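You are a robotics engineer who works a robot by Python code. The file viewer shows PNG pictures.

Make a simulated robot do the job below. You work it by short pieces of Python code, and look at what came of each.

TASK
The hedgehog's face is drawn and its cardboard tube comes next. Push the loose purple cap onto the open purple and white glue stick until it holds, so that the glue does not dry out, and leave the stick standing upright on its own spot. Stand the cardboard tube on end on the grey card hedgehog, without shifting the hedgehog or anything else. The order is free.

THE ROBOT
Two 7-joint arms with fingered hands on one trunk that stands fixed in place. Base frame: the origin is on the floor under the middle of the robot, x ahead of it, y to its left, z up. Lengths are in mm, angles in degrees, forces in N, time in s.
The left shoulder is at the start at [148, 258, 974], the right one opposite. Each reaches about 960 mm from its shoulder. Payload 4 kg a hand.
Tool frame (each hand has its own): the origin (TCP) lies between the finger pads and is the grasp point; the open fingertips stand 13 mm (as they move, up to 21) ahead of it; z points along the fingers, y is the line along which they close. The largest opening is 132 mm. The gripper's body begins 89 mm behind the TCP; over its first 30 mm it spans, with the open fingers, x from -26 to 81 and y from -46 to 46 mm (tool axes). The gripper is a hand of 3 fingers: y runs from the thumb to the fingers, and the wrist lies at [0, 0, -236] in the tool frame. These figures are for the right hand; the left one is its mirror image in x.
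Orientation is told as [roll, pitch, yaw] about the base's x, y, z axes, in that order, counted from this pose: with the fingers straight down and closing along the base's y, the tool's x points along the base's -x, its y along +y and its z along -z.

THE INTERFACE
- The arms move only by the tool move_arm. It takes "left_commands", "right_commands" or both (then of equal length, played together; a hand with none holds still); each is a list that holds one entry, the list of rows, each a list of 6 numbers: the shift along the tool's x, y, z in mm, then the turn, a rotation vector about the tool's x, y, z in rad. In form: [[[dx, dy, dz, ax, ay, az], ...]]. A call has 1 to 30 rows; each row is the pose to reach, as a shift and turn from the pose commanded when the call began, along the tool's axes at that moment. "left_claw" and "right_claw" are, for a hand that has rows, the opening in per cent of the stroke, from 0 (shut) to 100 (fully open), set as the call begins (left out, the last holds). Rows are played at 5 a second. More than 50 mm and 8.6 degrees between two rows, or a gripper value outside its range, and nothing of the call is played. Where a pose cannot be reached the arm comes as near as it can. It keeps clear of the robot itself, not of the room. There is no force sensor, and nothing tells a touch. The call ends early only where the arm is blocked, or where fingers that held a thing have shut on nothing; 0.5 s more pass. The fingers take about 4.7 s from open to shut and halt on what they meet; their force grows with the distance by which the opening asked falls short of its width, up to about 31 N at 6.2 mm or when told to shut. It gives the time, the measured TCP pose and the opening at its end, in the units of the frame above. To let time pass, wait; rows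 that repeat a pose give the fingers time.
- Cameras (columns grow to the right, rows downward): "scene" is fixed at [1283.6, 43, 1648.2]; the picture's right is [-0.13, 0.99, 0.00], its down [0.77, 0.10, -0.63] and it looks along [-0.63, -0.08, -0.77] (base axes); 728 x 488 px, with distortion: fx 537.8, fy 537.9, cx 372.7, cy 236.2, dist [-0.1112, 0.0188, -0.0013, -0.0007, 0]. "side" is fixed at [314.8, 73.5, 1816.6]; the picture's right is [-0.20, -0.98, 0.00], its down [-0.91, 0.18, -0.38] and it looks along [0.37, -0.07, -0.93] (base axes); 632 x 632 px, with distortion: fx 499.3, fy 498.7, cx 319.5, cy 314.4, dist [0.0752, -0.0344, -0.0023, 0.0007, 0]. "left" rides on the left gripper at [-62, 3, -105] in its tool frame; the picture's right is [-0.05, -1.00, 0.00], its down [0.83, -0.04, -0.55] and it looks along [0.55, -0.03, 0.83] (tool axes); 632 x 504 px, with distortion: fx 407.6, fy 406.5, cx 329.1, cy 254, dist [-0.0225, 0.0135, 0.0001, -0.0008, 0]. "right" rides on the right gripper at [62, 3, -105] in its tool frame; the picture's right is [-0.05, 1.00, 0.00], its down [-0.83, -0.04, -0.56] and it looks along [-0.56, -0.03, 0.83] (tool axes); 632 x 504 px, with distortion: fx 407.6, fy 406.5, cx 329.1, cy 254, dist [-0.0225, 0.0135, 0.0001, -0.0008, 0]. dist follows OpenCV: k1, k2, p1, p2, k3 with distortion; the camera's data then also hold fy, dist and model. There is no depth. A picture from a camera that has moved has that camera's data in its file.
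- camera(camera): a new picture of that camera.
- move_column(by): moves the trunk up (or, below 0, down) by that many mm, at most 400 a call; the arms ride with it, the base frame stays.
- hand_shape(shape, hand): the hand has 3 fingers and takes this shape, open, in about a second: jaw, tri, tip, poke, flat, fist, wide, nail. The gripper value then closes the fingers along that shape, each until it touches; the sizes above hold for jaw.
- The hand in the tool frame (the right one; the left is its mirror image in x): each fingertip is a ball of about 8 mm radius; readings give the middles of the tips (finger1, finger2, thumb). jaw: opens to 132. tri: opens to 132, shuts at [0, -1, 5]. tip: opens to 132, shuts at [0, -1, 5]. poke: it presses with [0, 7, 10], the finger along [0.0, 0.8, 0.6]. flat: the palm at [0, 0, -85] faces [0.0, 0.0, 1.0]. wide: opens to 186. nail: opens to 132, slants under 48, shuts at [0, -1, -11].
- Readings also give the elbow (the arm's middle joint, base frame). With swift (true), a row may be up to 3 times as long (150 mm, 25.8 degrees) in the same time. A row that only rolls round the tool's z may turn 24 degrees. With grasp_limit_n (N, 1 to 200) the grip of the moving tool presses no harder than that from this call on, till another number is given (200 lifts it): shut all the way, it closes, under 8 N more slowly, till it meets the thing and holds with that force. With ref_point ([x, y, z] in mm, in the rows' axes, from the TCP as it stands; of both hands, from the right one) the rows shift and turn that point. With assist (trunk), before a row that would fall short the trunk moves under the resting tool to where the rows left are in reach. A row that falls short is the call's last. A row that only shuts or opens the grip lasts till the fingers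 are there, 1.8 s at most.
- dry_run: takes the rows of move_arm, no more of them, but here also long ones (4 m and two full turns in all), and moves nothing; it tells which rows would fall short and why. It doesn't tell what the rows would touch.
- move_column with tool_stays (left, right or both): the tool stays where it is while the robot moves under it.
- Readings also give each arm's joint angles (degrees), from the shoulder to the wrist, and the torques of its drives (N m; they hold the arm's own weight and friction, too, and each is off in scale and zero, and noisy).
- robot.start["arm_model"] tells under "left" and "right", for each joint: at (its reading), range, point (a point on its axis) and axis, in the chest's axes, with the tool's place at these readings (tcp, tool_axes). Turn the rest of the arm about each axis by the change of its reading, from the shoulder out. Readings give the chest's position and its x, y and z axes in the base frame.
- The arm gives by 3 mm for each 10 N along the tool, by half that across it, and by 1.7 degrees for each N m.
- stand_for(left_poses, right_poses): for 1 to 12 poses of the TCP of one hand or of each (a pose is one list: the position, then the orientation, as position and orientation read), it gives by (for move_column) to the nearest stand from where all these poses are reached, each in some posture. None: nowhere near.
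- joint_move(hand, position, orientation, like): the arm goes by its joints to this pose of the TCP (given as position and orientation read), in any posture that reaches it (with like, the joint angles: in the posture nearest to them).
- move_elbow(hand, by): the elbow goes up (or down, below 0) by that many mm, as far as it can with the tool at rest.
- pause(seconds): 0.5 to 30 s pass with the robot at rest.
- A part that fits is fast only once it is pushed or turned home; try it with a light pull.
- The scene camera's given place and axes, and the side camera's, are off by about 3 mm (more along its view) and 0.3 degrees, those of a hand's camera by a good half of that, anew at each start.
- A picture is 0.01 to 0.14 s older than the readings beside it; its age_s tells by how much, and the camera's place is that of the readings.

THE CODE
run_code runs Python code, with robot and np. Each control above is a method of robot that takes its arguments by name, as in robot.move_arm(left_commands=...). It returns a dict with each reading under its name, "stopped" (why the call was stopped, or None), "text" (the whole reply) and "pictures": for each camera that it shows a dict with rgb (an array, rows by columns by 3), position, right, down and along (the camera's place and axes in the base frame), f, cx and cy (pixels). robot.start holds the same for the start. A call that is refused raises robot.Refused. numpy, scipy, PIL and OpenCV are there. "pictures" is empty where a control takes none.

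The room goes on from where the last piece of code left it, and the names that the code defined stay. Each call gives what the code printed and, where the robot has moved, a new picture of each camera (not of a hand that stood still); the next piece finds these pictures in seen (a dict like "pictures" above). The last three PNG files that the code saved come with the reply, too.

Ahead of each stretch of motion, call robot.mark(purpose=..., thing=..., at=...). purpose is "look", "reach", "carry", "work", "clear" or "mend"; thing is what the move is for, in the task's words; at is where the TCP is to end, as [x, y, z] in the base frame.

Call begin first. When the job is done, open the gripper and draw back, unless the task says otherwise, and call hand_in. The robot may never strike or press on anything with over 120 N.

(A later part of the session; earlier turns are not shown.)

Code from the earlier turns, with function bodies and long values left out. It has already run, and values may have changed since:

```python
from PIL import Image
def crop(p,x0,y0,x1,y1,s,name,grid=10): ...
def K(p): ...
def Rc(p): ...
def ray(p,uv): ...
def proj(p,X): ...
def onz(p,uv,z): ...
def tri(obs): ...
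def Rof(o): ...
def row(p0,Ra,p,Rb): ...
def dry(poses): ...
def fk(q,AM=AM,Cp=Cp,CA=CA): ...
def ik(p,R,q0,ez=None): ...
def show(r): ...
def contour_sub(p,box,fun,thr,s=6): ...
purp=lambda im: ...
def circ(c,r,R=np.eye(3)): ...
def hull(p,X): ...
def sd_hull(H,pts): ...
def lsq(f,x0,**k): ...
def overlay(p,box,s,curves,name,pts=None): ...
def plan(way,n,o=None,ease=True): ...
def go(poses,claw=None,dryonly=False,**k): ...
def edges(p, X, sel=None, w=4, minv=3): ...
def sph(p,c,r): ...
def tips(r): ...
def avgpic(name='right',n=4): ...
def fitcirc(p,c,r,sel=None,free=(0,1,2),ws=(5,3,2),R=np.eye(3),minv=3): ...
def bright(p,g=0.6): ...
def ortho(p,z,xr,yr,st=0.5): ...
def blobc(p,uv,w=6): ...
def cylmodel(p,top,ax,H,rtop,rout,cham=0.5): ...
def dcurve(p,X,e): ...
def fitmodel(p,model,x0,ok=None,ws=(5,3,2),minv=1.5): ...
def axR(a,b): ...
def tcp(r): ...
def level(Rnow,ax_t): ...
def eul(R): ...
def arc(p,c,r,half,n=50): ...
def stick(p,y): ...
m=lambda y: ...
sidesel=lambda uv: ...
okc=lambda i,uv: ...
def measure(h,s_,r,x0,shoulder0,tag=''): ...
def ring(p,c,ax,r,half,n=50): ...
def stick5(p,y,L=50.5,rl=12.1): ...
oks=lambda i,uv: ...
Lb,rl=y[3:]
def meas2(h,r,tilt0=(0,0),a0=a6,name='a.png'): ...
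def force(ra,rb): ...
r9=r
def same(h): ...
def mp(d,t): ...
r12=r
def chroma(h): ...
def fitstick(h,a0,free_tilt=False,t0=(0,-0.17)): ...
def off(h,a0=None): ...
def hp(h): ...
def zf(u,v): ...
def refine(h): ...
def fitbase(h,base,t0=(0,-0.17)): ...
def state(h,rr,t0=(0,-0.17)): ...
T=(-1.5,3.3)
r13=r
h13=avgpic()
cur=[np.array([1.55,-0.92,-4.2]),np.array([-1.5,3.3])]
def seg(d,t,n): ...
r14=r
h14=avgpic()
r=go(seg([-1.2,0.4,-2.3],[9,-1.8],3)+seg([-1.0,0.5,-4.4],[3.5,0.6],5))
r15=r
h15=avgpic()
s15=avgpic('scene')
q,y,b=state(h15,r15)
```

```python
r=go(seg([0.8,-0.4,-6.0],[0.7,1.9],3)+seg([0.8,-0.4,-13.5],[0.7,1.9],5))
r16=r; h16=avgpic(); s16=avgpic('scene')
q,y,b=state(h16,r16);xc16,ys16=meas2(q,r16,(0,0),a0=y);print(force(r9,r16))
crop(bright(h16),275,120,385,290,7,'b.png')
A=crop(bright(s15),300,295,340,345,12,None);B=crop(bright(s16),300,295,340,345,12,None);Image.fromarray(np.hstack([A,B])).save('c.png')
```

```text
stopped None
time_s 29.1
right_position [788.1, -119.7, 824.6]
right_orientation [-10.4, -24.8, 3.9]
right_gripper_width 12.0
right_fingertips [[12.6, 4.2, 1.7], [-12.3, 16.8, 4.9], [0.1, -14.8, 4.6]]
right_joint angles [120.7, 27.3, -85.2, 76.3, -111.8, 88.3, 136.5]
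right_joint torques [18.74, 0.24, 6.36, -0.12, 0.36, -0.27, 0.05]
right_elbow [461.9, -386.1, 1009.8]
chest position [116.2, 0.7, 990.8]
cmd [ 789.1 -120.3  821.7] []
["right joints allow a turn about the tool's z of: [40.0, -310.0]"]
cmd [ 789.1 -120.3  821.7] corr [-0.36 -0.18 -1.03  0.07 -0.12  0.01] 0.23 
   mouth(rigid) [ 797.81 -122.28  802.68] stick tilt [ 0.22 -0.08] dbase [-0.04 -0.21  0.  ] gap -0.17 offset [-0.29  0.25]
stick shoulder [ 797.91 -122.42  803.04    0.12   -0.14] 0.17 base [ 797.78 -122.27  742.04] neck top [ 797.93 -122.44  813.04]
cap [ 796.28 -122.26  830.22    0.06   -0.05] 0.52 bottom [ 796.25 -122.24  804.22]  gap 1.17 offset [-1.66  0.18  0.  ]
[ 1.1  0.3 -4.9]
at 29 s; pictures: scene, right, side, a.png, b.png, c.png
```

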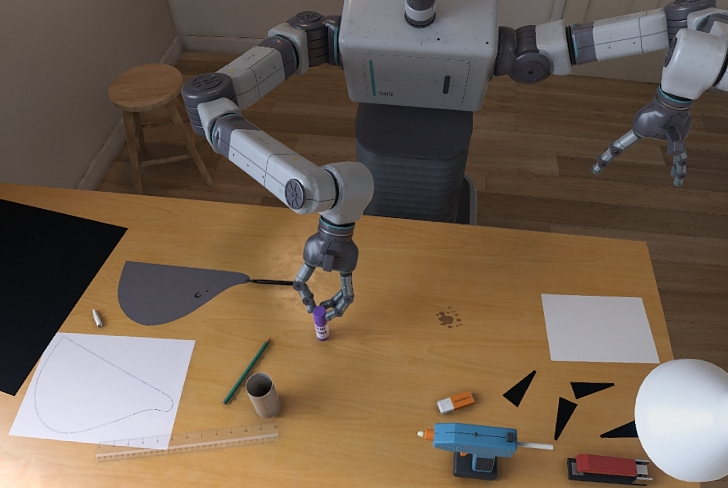

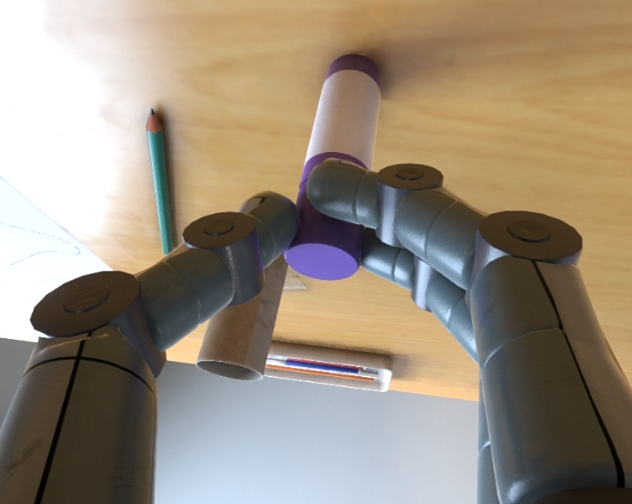

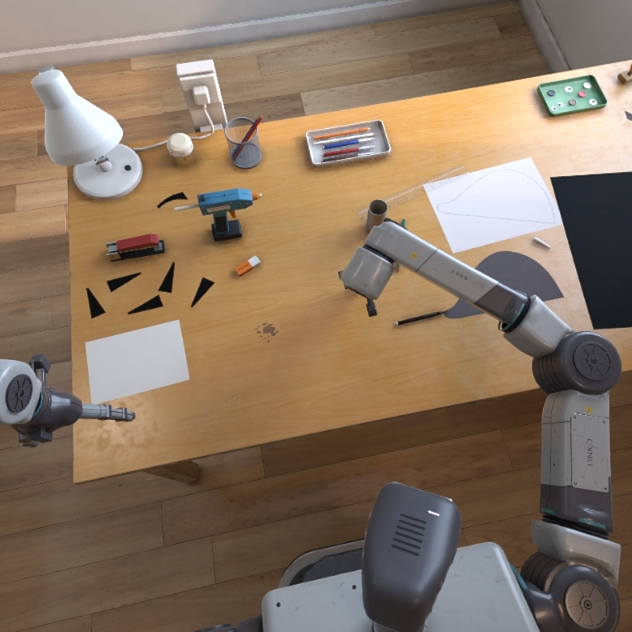

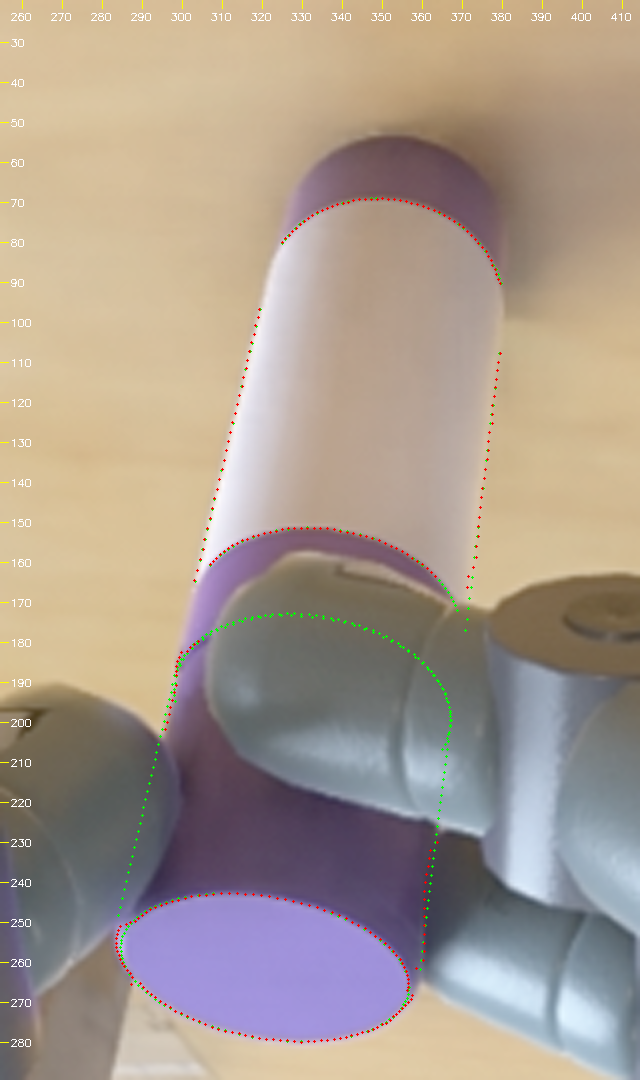

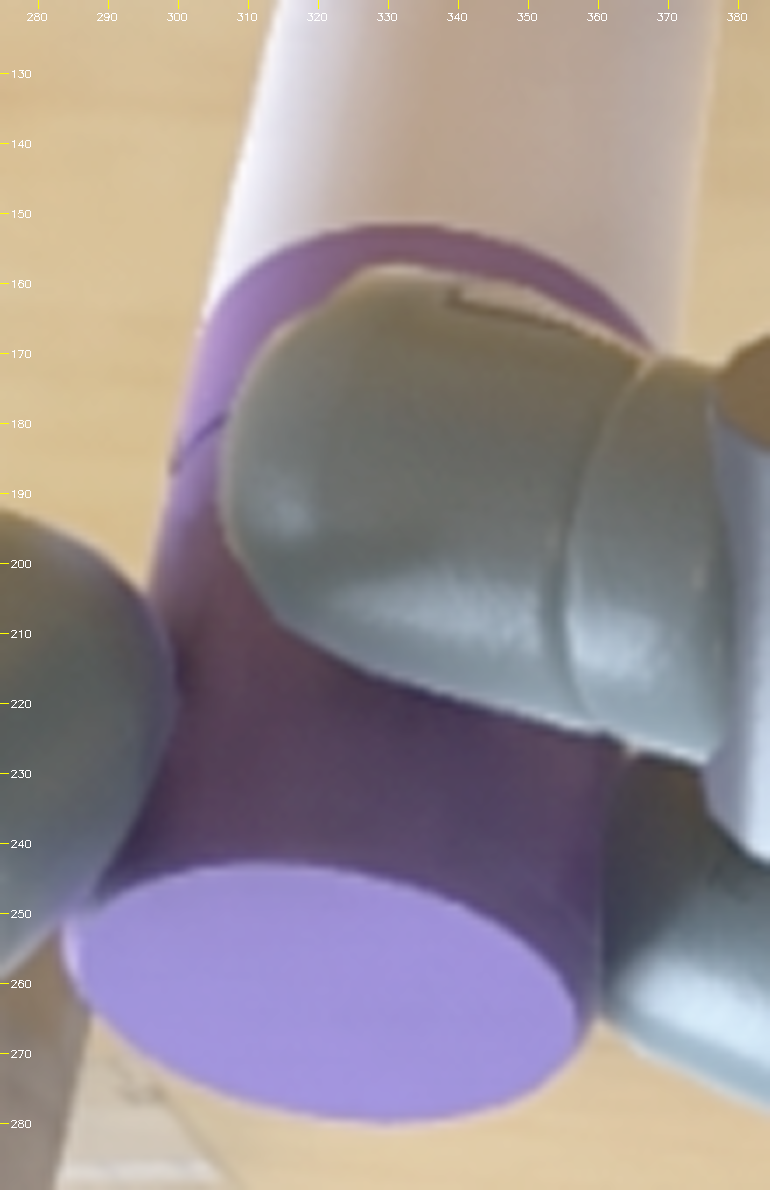

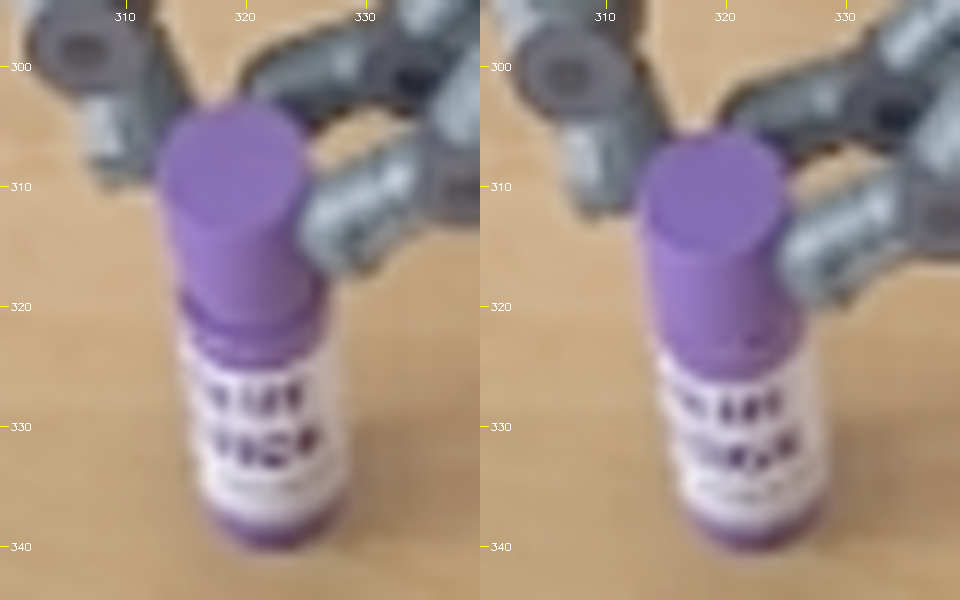

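```python
robot.mark(purpose="work",thing="press the purple cap home on the glue stick",at=[789,-120,822])
r=go(seg([0.8,-0.4,-17.7],[0.7,1.9],4))
r17=r; h17=avgpic(); s17=avgpic('scene')
q,y,b=state(h17,r17);xc17,ys17=meas2(q,r17,(0,0),a0=y);print(force(r9,r17))
crop(bright(h17),275,120,385,290,7,'b.png')
```

```text
stopped None
time_s 30.2
right_position [788.0, -120.9, 822.3]
right_orientation [-10.3, -25.1, 3.7]
right_gripper_width 12.0
right_fingertips [[12.6, 4.2, 1.7], [-12.3, 16.8, 4.9], [0.1, -16.4, 4.9]]
right_joint angles [120.5, 27.3, -85.2, 76.4, -112.0, 88.0, 136.7]
right_joint torques [15.45, 0.37, 3.87, 0.73, 0.67, -0.1, 0.03]
right_elbow [460.8, -385.8, 1011.1]
chest position [116.9, 0.8, 990.7]
cmd [ 789.1 -120.3  817.5] []
["right joints allow a turn about the tool's z of: [40.0, -310.0]"]
cmd [ 789.1 -120.3  817.5] corr [ 0.19  0.31 -0.21 -0.    0.07 -0.06] 0.31 
   mouth(rigid) [ 797.87 -121.72  801.07] stick tilt [ 0.39 -0.13] dbase [ 0.04 -0.09  0.  ] gap -1.78 offset [-0.48  0.73]
stick shoulder [ 798.14 -122.29  802.98    0.23   -0.07] 0.19 base [ 797.9  -122.22  741.98] neck top [ 798.18 -122.3   812.98]
cap [ 795.9  -122.09  829.69   -2.18    0.09] 0.53 bottom [ 796.89 -122.13  803.71]  gap 0.72 offset [-1.25  0.16  0.01]
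[  0.9   0.8 -10.6]
at 30 s; pictures: scene, side, a.png, b.png
```

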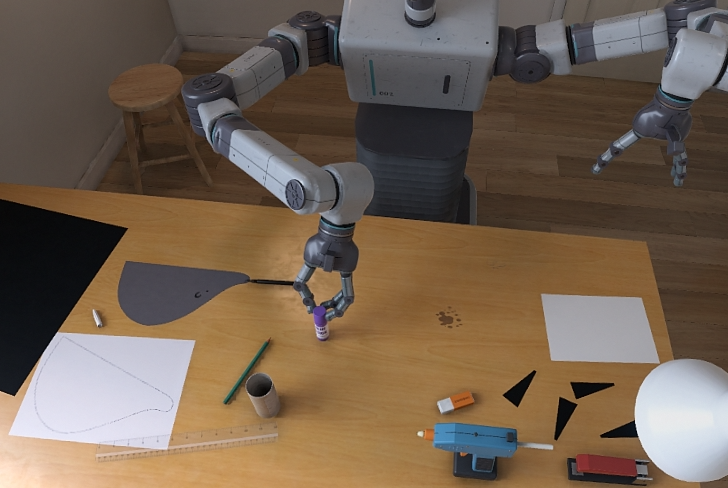

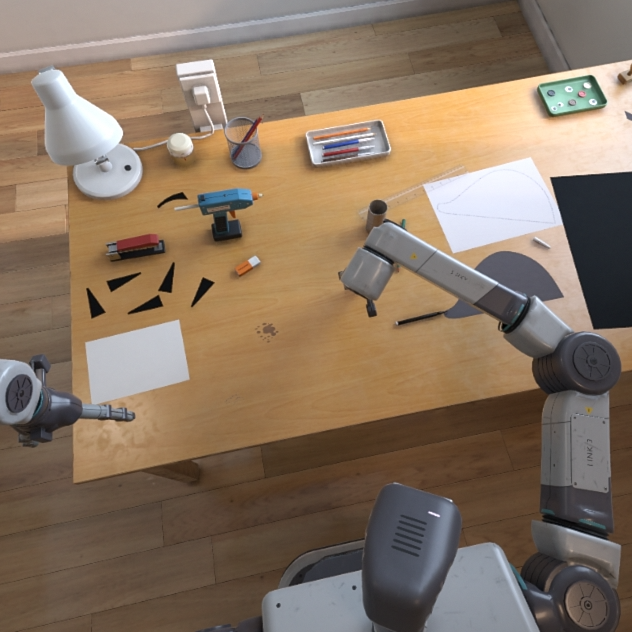

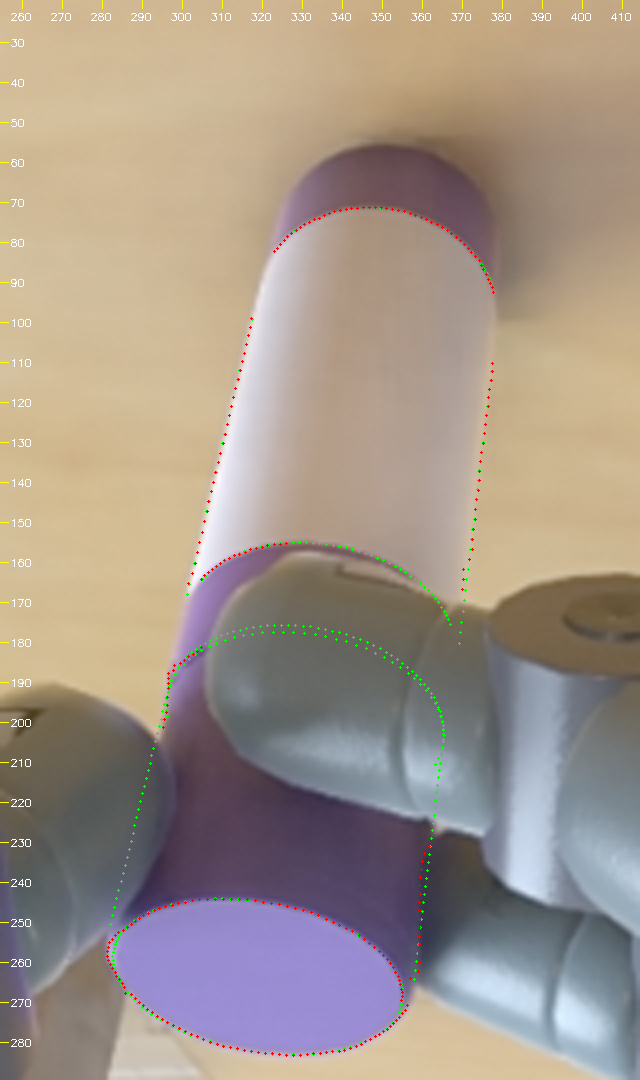

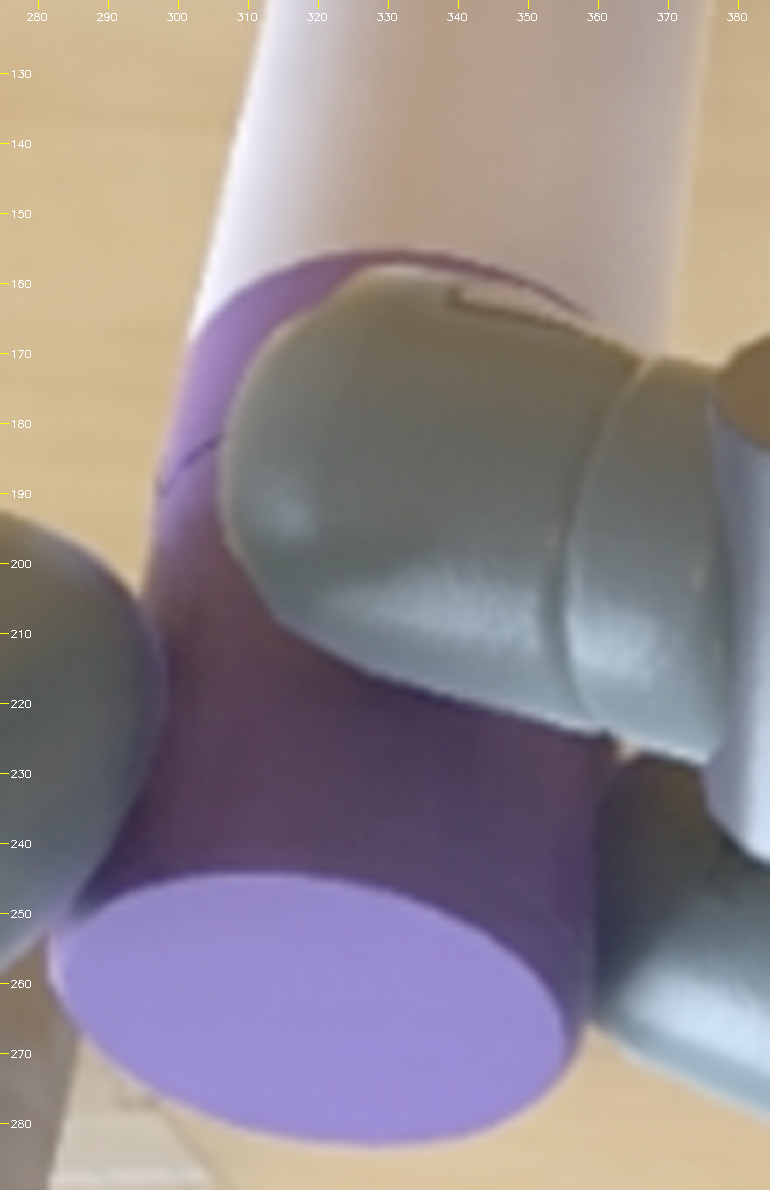

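```python
robot.mark(purpose="work",thing="light pull on the purple cap",at=[789,-120,828])
r=go(seg([0.8,-0.4,-7.3],[0.7,1.9],5))
r18=r; h18=avgpic(); s18=avgpic('scene')
q,dy,res=refine(h18);print(dy,res);print(force(r9,r18))
Image.fromarray(np.hstack([crop(bright(h),270,30,400,290,4,None) for h in (h16,h17,h18)])).save('a.png')
crop(bright(h18),275,120,385,290,7,'b.png')
A=crop(bright(s17),300,295,340,345,12,None);B=crop(bright(s18),300,295,340,345,12,None);Image.fromarray(np.hstack([A,B])).save('c.png')
```

```text
stopped None
time_s 31.5
right_position [788.1, -119.9, 827.6]
right_orientation [-10.5, -24.6, 3.9]
right_gripper_width 12.0
right_fingertips [[12.6, 4.2, 1.7], [-12.3, 16.8, 4.9], [0.1, -16.4, 4.9]]
right_joint angles [121.0, 27.2, -84.9, 76.0, -111.6, 88.7, 136.2]
right_joint torques [21.34, -0.05, 8.06, -0.24, 0.32, -0.31, 0.02]
right_elbow [462.5, -387.3, 1012.7]
chest position [116.8, 1.6, 990.9]
cmd [ 789.1 -120.3  827.9] []
["right joints allow a turn about the tool's z of: [40.0, -310.0]"]
[-0.74080903  0.63593401 -1.7035236  -0.02453165  0.0121498  -0.03804102] 0.22414827360358913
[ 0.3  0.2 -0.7]
at 31 s; pictures: scene, right, side, a.png, b.png, c.png
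```

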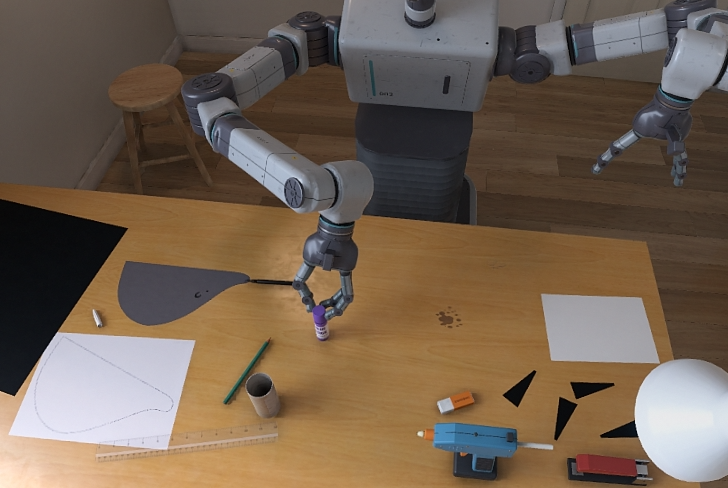

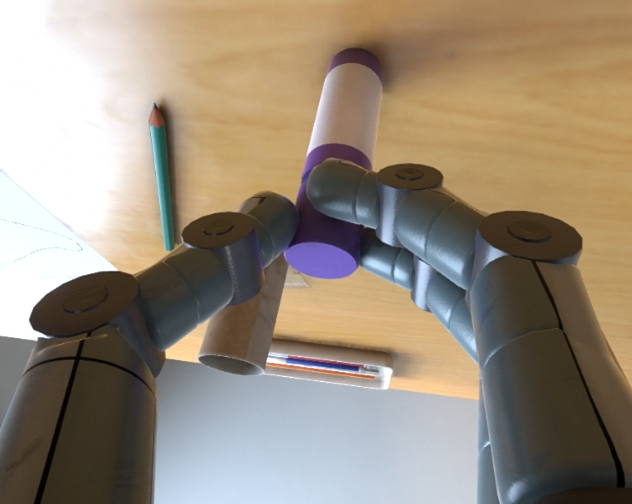

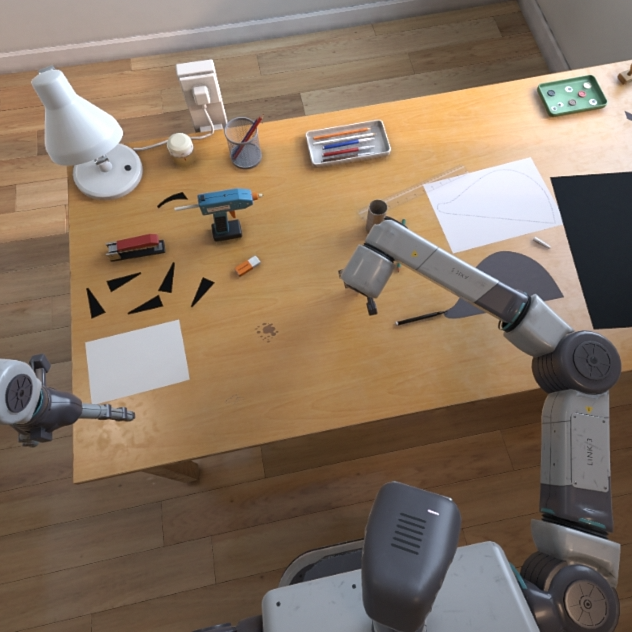

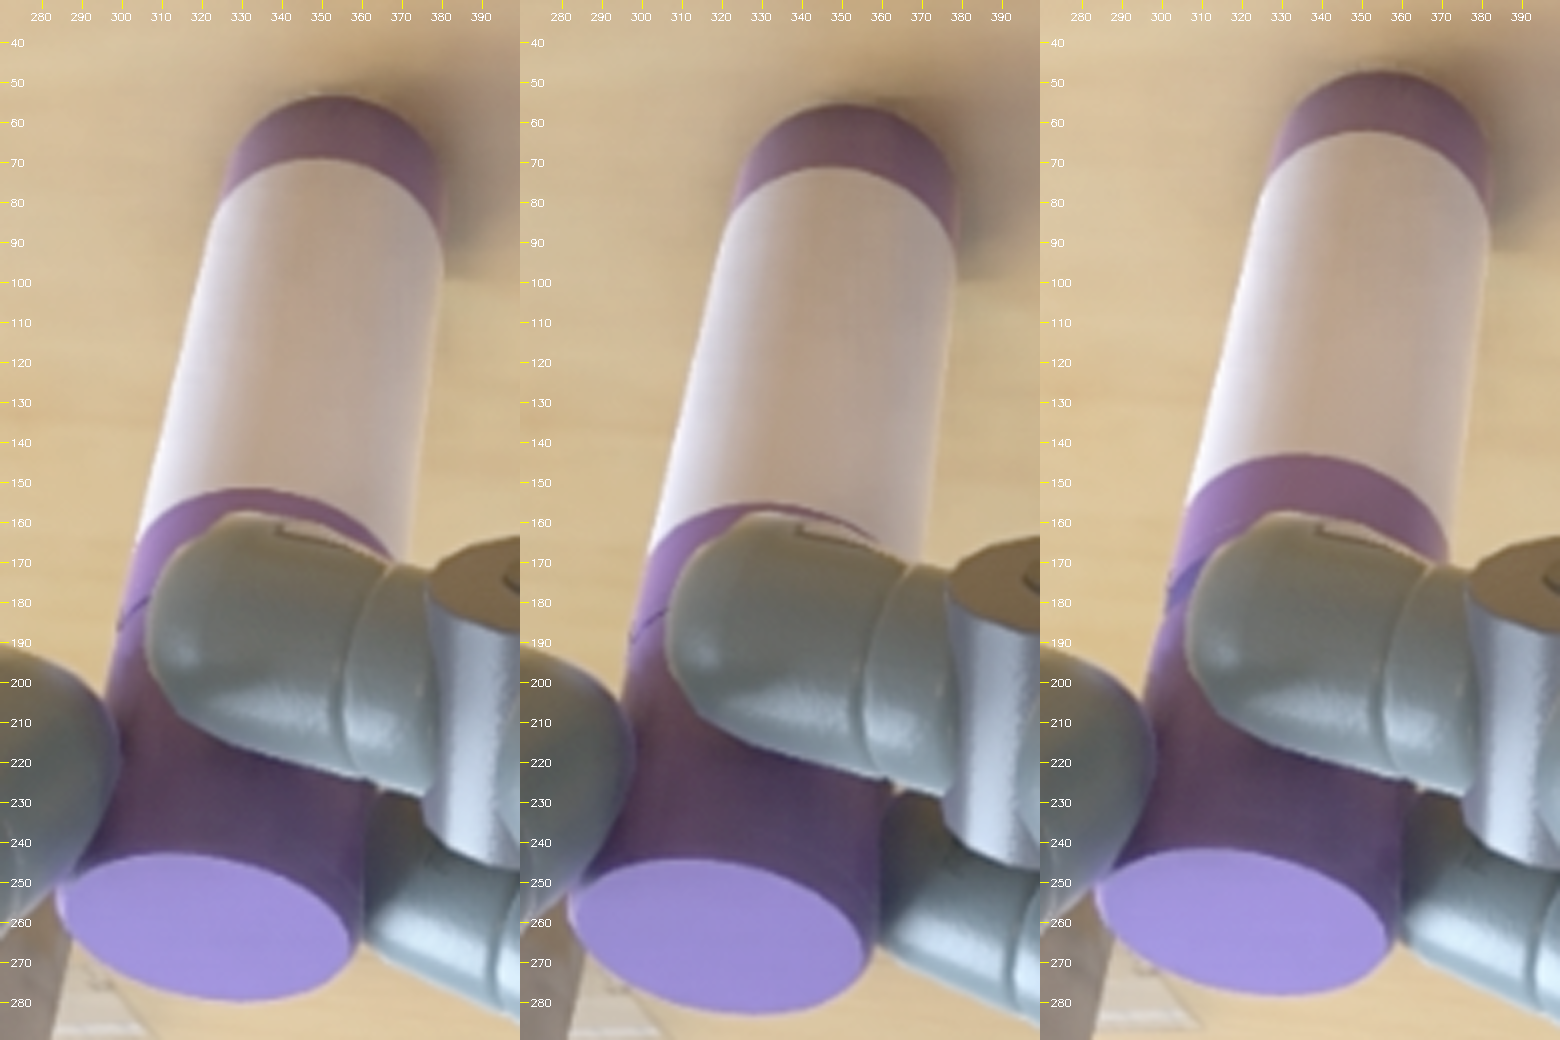

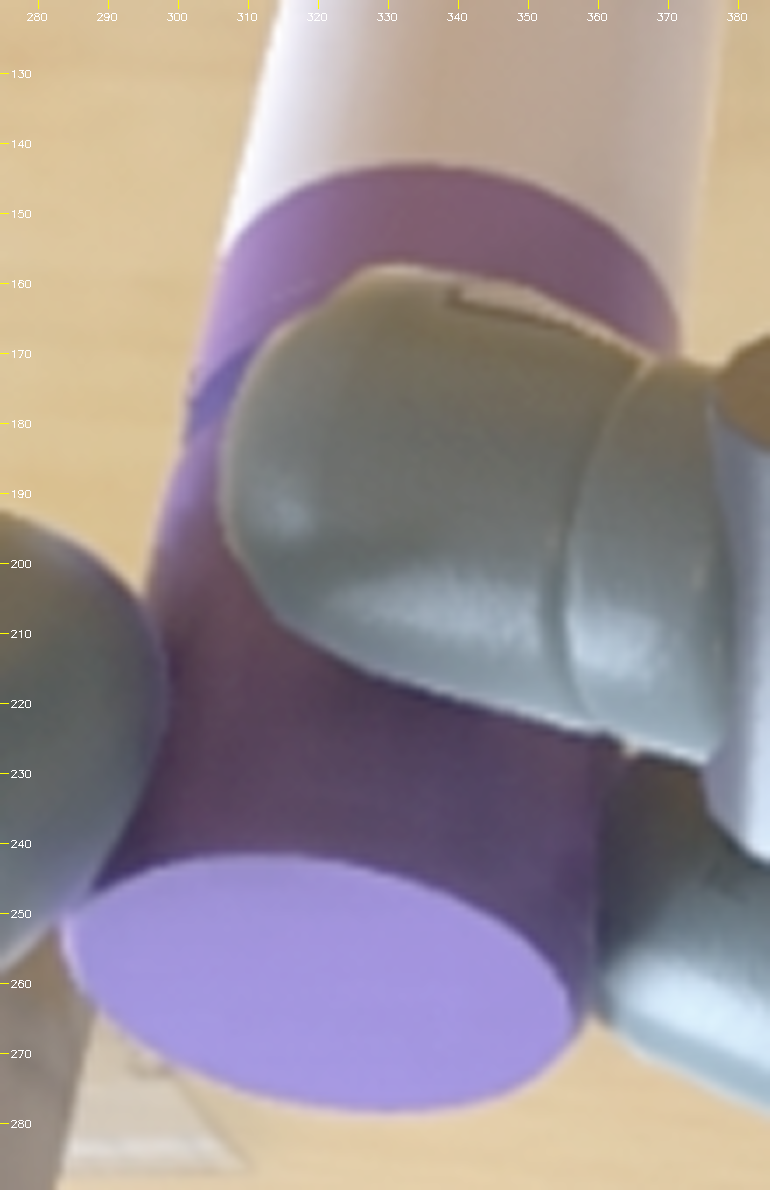

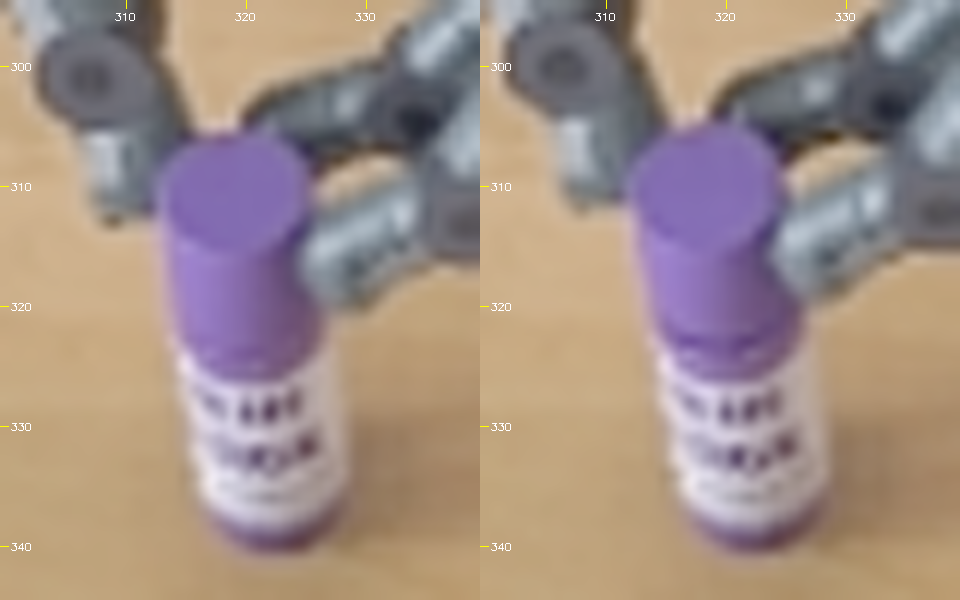

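```python
robot.mark(purpose="work",thing="press the purple cap home on the glue stick",at=[789,-121,820])
r=go(seg([1.0,-1.4,-12.5],[0.7,0.2],5),grasp_limit_n=20)
r19=r; h19=avgpic(); s19=avgpic('scene')
q,y,b=state(h19,r19);xc19,ys19=meas2(q,r19,(0,0),a0=y);print(force(r9,r19))
crop(bright(h19),275,120,385,290,7,'b.png')
A=crop(bright(s17),300,295,340,345,12,None);B=crop(bright(s19),300,295,340,345,12,None);Image.fromarray(np.hstack([A,B])).save('c.png')
```

```text
stopped None
time_s 32.9
right_position [789.6, -122.2, 824.4]
right_orientation [-9.0, -25.1, 3.3]
right_gripper_width 10.2
right_fingertips [[12.1, -1.3, -1.1], [-11.9, 19.0, 6.2], [0.4, -12.8, 4.4]]
right_joint angles [120.3, 28.2, -84.5, 76.9, -111.5, 87.5, 136.5]
right_joint torques [19.7, 0.86, 6.95, -0.04, 0.36, -0.17, -0.05]
right_elbow [461.9, -390.3, 1008.2]
chest position [116.4, 1.5, 991.0]
cmd [ 789.3 -121.9  822.8] []
["right joints allow a turn about the tool's z of: [40.0, -310.0]"]
cmd [ 789.3 -121.9  822.8] corr [-0.07  0.82 -0.86  0.03 -0.02 -0.08] 0.23 
   mouth(rigid) [ 798.19 -123.34  803.11] stick tilt [0.28 0.01] dbase [-0.   -0.04  0.  ] gap 0.27 offset [-0.01 -1.08]
stick shoulder [ 797.82 -122.15  803.24    0.12   -0.07] 0.12 base [ 797.69 -122.08  742.24] neck top [ 797.84 -122.17  813.24]
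cap [ 792.48 -121.48  832.6     2.31    1.47] 0.61 bottom [ 791.43 -122.15  806.63]  gap 3.37 offset [-6.39  0.01  0.01]
[ 0.4  0.  -3.2]
at 33 s; pictures: scene, right, side, a.png, b.png, c.png
```

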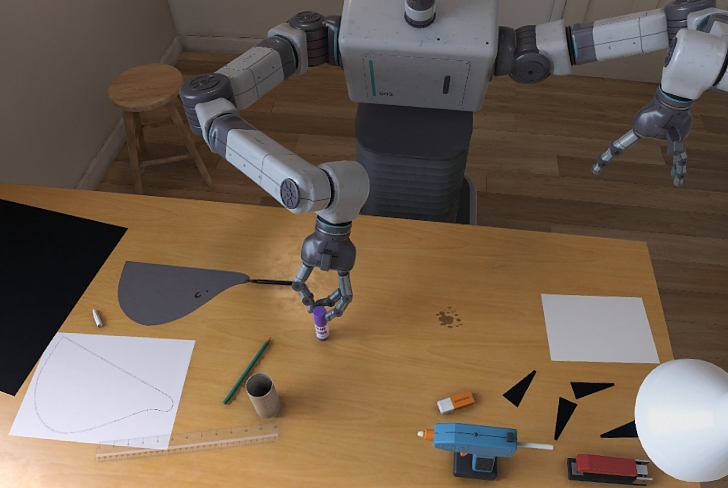

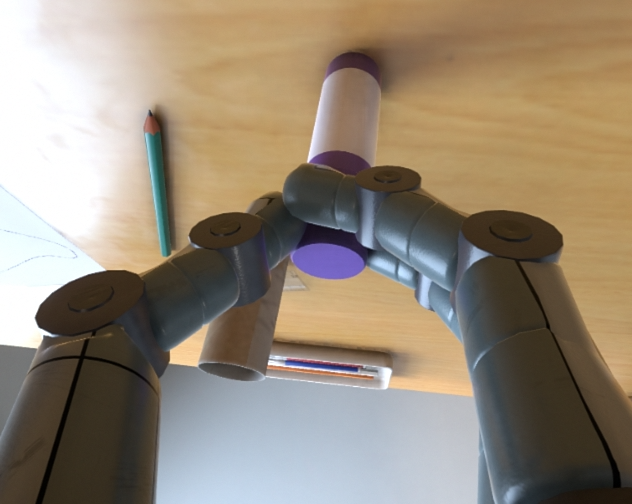

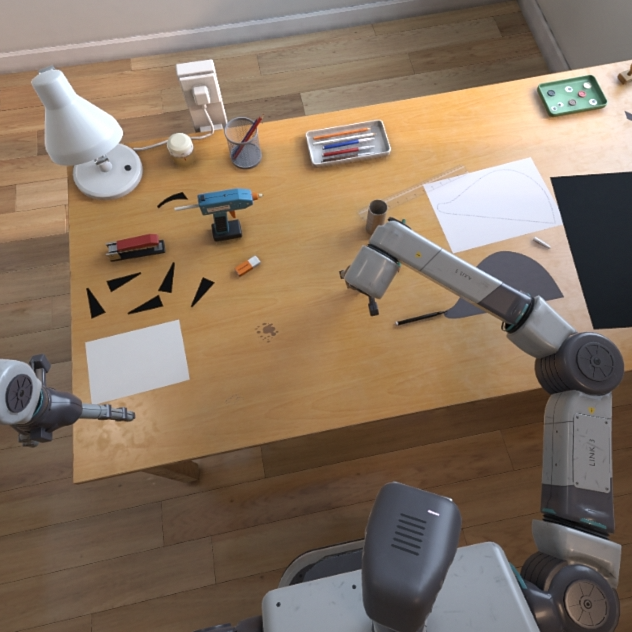

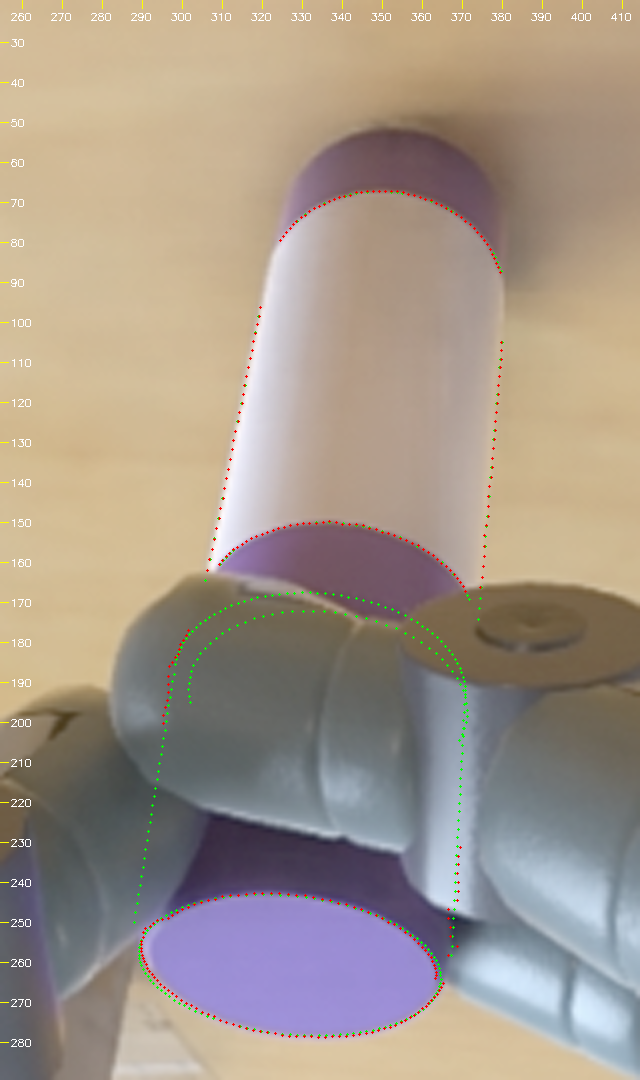

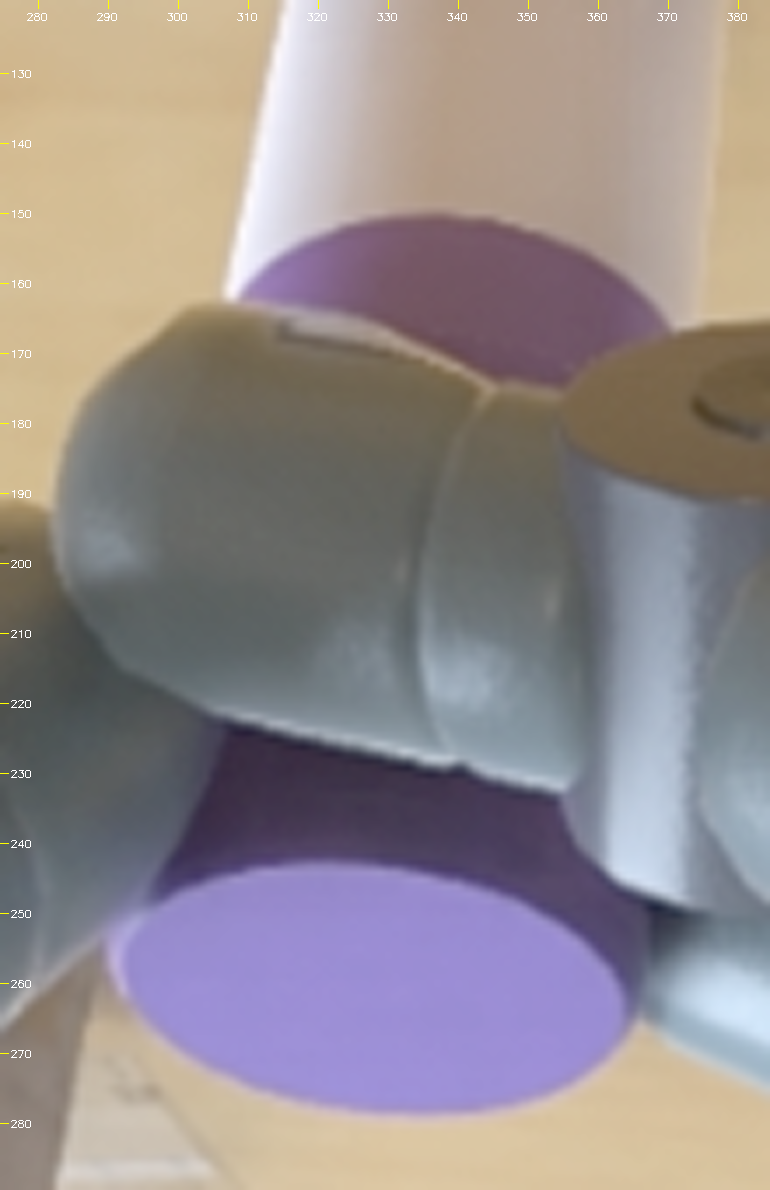

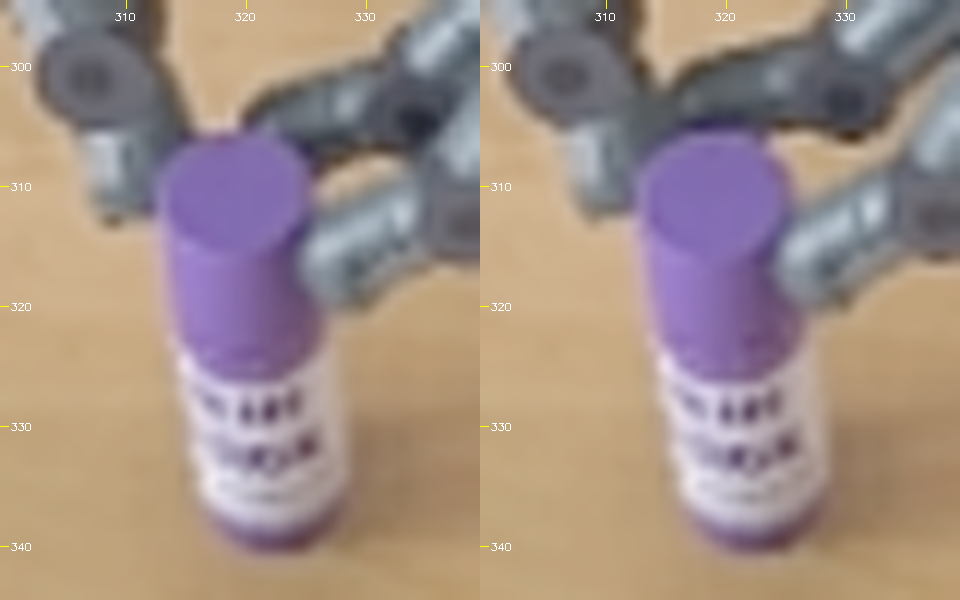

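```python
def captop(q,rr):
    p,R=tcp(rr);x,e,sg=fitmodel(q,lambda y:[circ(y[:3],11.25,axR(y[3],y[4]))],np.r_[798,-122.2,829.2,0,0],ws=(5,3,2,1.5));print('cap top',x.round(2),round(sg,2));return x
captop(q,r19)
r=go(seg([0.9,-1.9,-24.5],[0.7,0.2],7))
r20=r; h20=avgpic(); s20=avgpic('scene')
q,y,b=state(h20,r20);captop(q,r20);print(force(r9,r20))
Image.fromarray(np.hstack([crop(bright(h),270,30,400,290,4,None) for h in (h19,h20)])).save('a.png')
A=crop(bright(s19),300,295,340,345,12,None);B=crop(bright(s20),300,295,340,345,12,None);Image.fromarray(np.hstack([A,B])).save('c.png')
```

```text
cap top [ 795.57 -121.83  830.83    1.23    0.4 ] 0.32
stopped None
time_s 34.7
right_position [789.4, -121.0, 821.1]
right_orientation [-8.7, -25.5, 3.0]
right_gripper_width 11.1
right_fingertips [[12.1, -1.3, -1.1], [-12.1, 18.3, 5.4], [0.1, -13.0, 3.1]]
right_joint angles [119.7, 28.3, -84.5, 77.0, -111.9, 86.9, 136.8]
right_joint torques [8.61, -0.42, -0.1, 0.96, 1.37, 0.58, -0.06]
right_elbow [460.2, -393.8, 1004.8]
chest position [113.9, 1.1, 991.1]
cmd [ 789.2 -122.4  810.8] []
["right joints allow a turn about the tool's z of: [40.0, -310.0]"]
cmd [ 789.2 -122.4  810.8] corr [-0.22 -0.1  -0.69 -0.05 -0.06 -0.04] 0.24 
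   mouth(rigid) [ 798.23 -122.9   799.68] stick tilt [-0.   -0.11] dbase [-0.02  0.11  0.  ] gap -3.16 offset [ 0.36 -0.67]
cap top [ 795.18 -121.81  829.66    0.76   -0.31] 0.34
[ -0.8   1.2 -20.2]
at 35 s; pictures: scene, right, side, a.png, c.png
```

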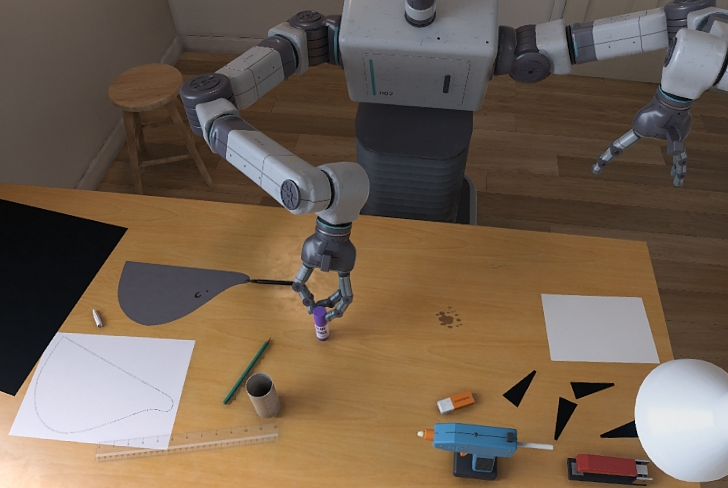

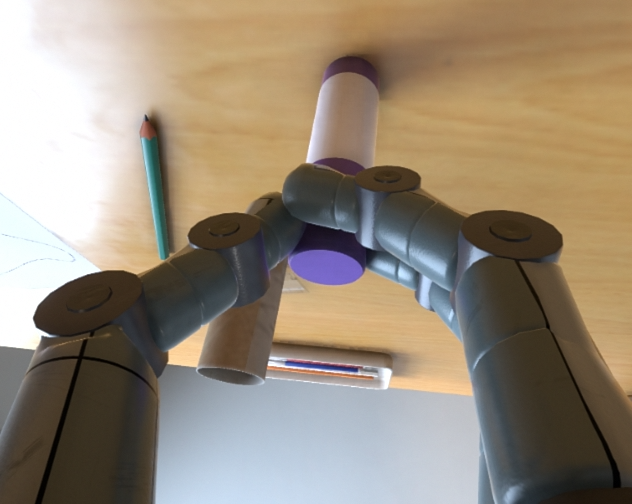

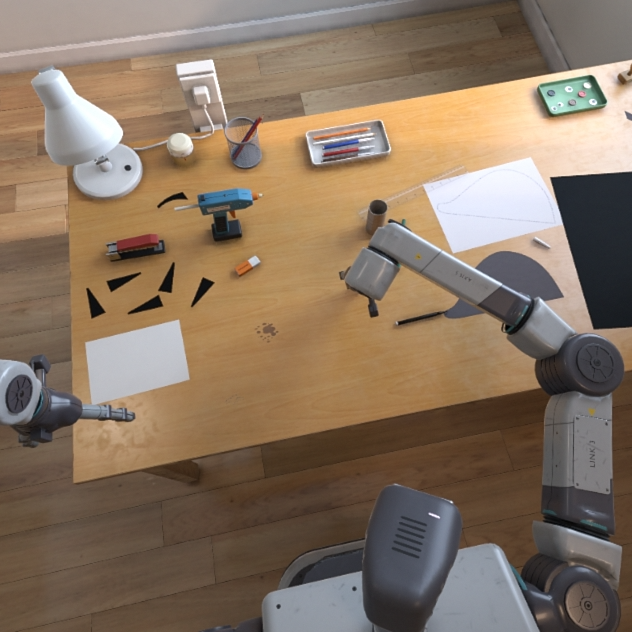

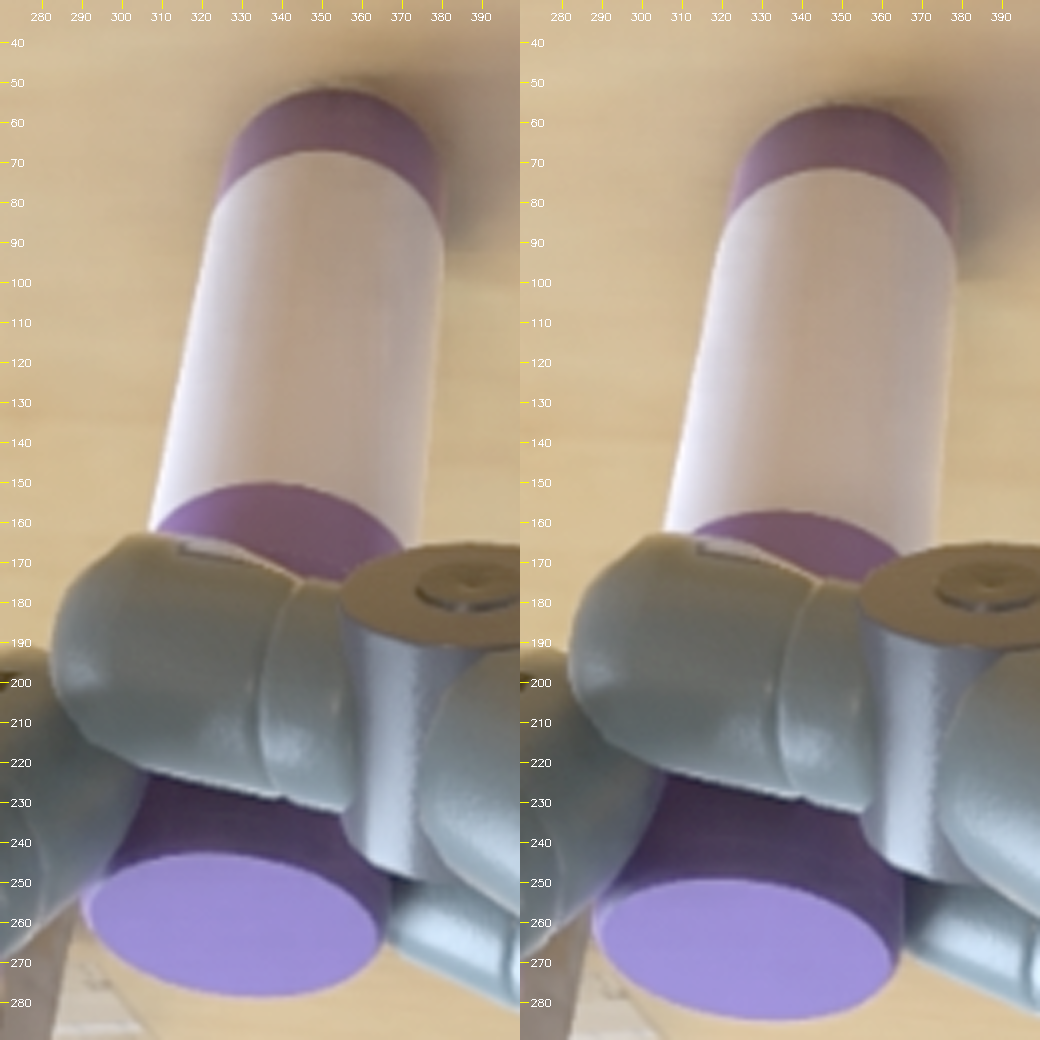

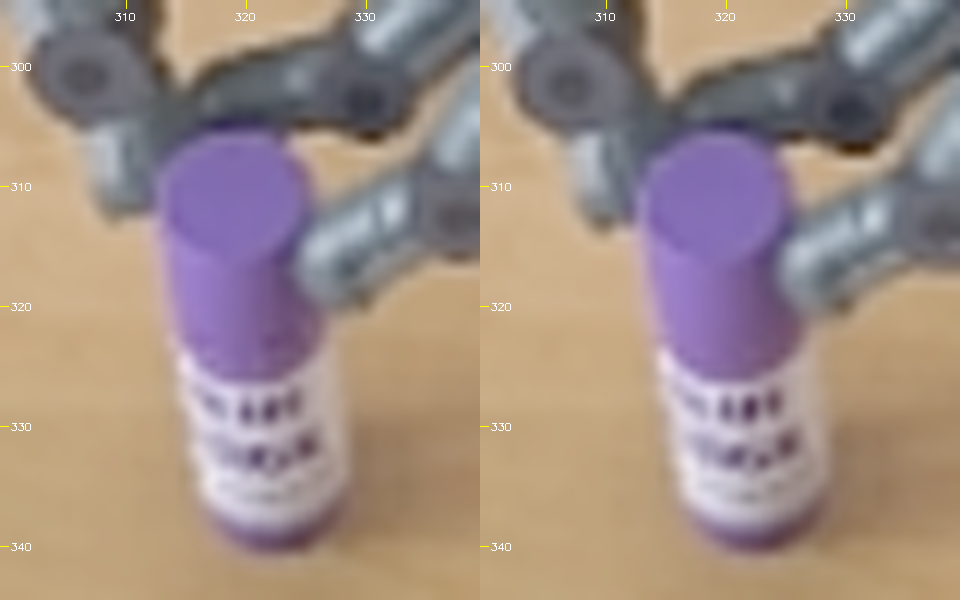

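```python
robot.mark(purpose="work",thing="light pull on the purple cap",at=[789,-122,829])
r=go(seg([1.0,-1.5,-6.0],[0.7,0.2],6))
r21=r; h21=avgpic(); s21=avgpic('scene')
q,dy,res=refine(h21);print(dy,res);print(force(r9,r21))
y,e2,sg=fitmodel(q,lambda y:stick5(q,y,Lb,rl),np.r_[798,-122.3,807,0,0],oks,ws=(7,3,2,1.5));print('stick',y.round(2),sg,'base',y[:3]-61*axR(*y[3:])[:,2]);ys21=y
Image.fromarray(np.hstack([crop(bright(h),270,30,400,290,4,None) for h in (h19,h20,h21)])).save('a.png')
A=crop(bright(s20),300,295,340,345,12,None);B=crop(bright(s21),300,295,340,345,12,None);Image.fromarray(np.hstack([A,B])).save('c.png')
```

```text
stopped None
time_s 36.5
right_position [786.9, -121.1, 828.9]
right_orientation [-9.0, -24.7, 3.2]
right_gripper_width 9.8
right_fingertips [[12.1, -1.3, -1.1], [-12.2, 21.2, 6.9], [0.0, -9.9, 3.0]]
right_joint angles [120.6, 28.1, -84.1, 76.8, -111.1, 88.4, 136.2]
right_joint torques [21.32, 0.1, 8.57, -0.24, 0.18, -0.37, -0.04]
right_elbow [460.3, -392.0, 1010.7]
chest position [118.0, 1.1, 990.6]
cmd [ 789.3 -122.   829.3] []
["right joints allow a turn about the tool's z of: [40.0, -310.0]"]
[-1.1750337  -0.59592701 -1.23322853 -0.02187219 -0.12755198 -0.03981468] 0.18131403066902863
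[0.7 0.1 0.1]
stick [ 810.2  -123.16  793.27    7.26    3.27] 0.4500023540036129 base [ 802.49048861 -126.62757047  732.85972194]
at 36 s; pictures: scene, right, side, a.png, c.png
```

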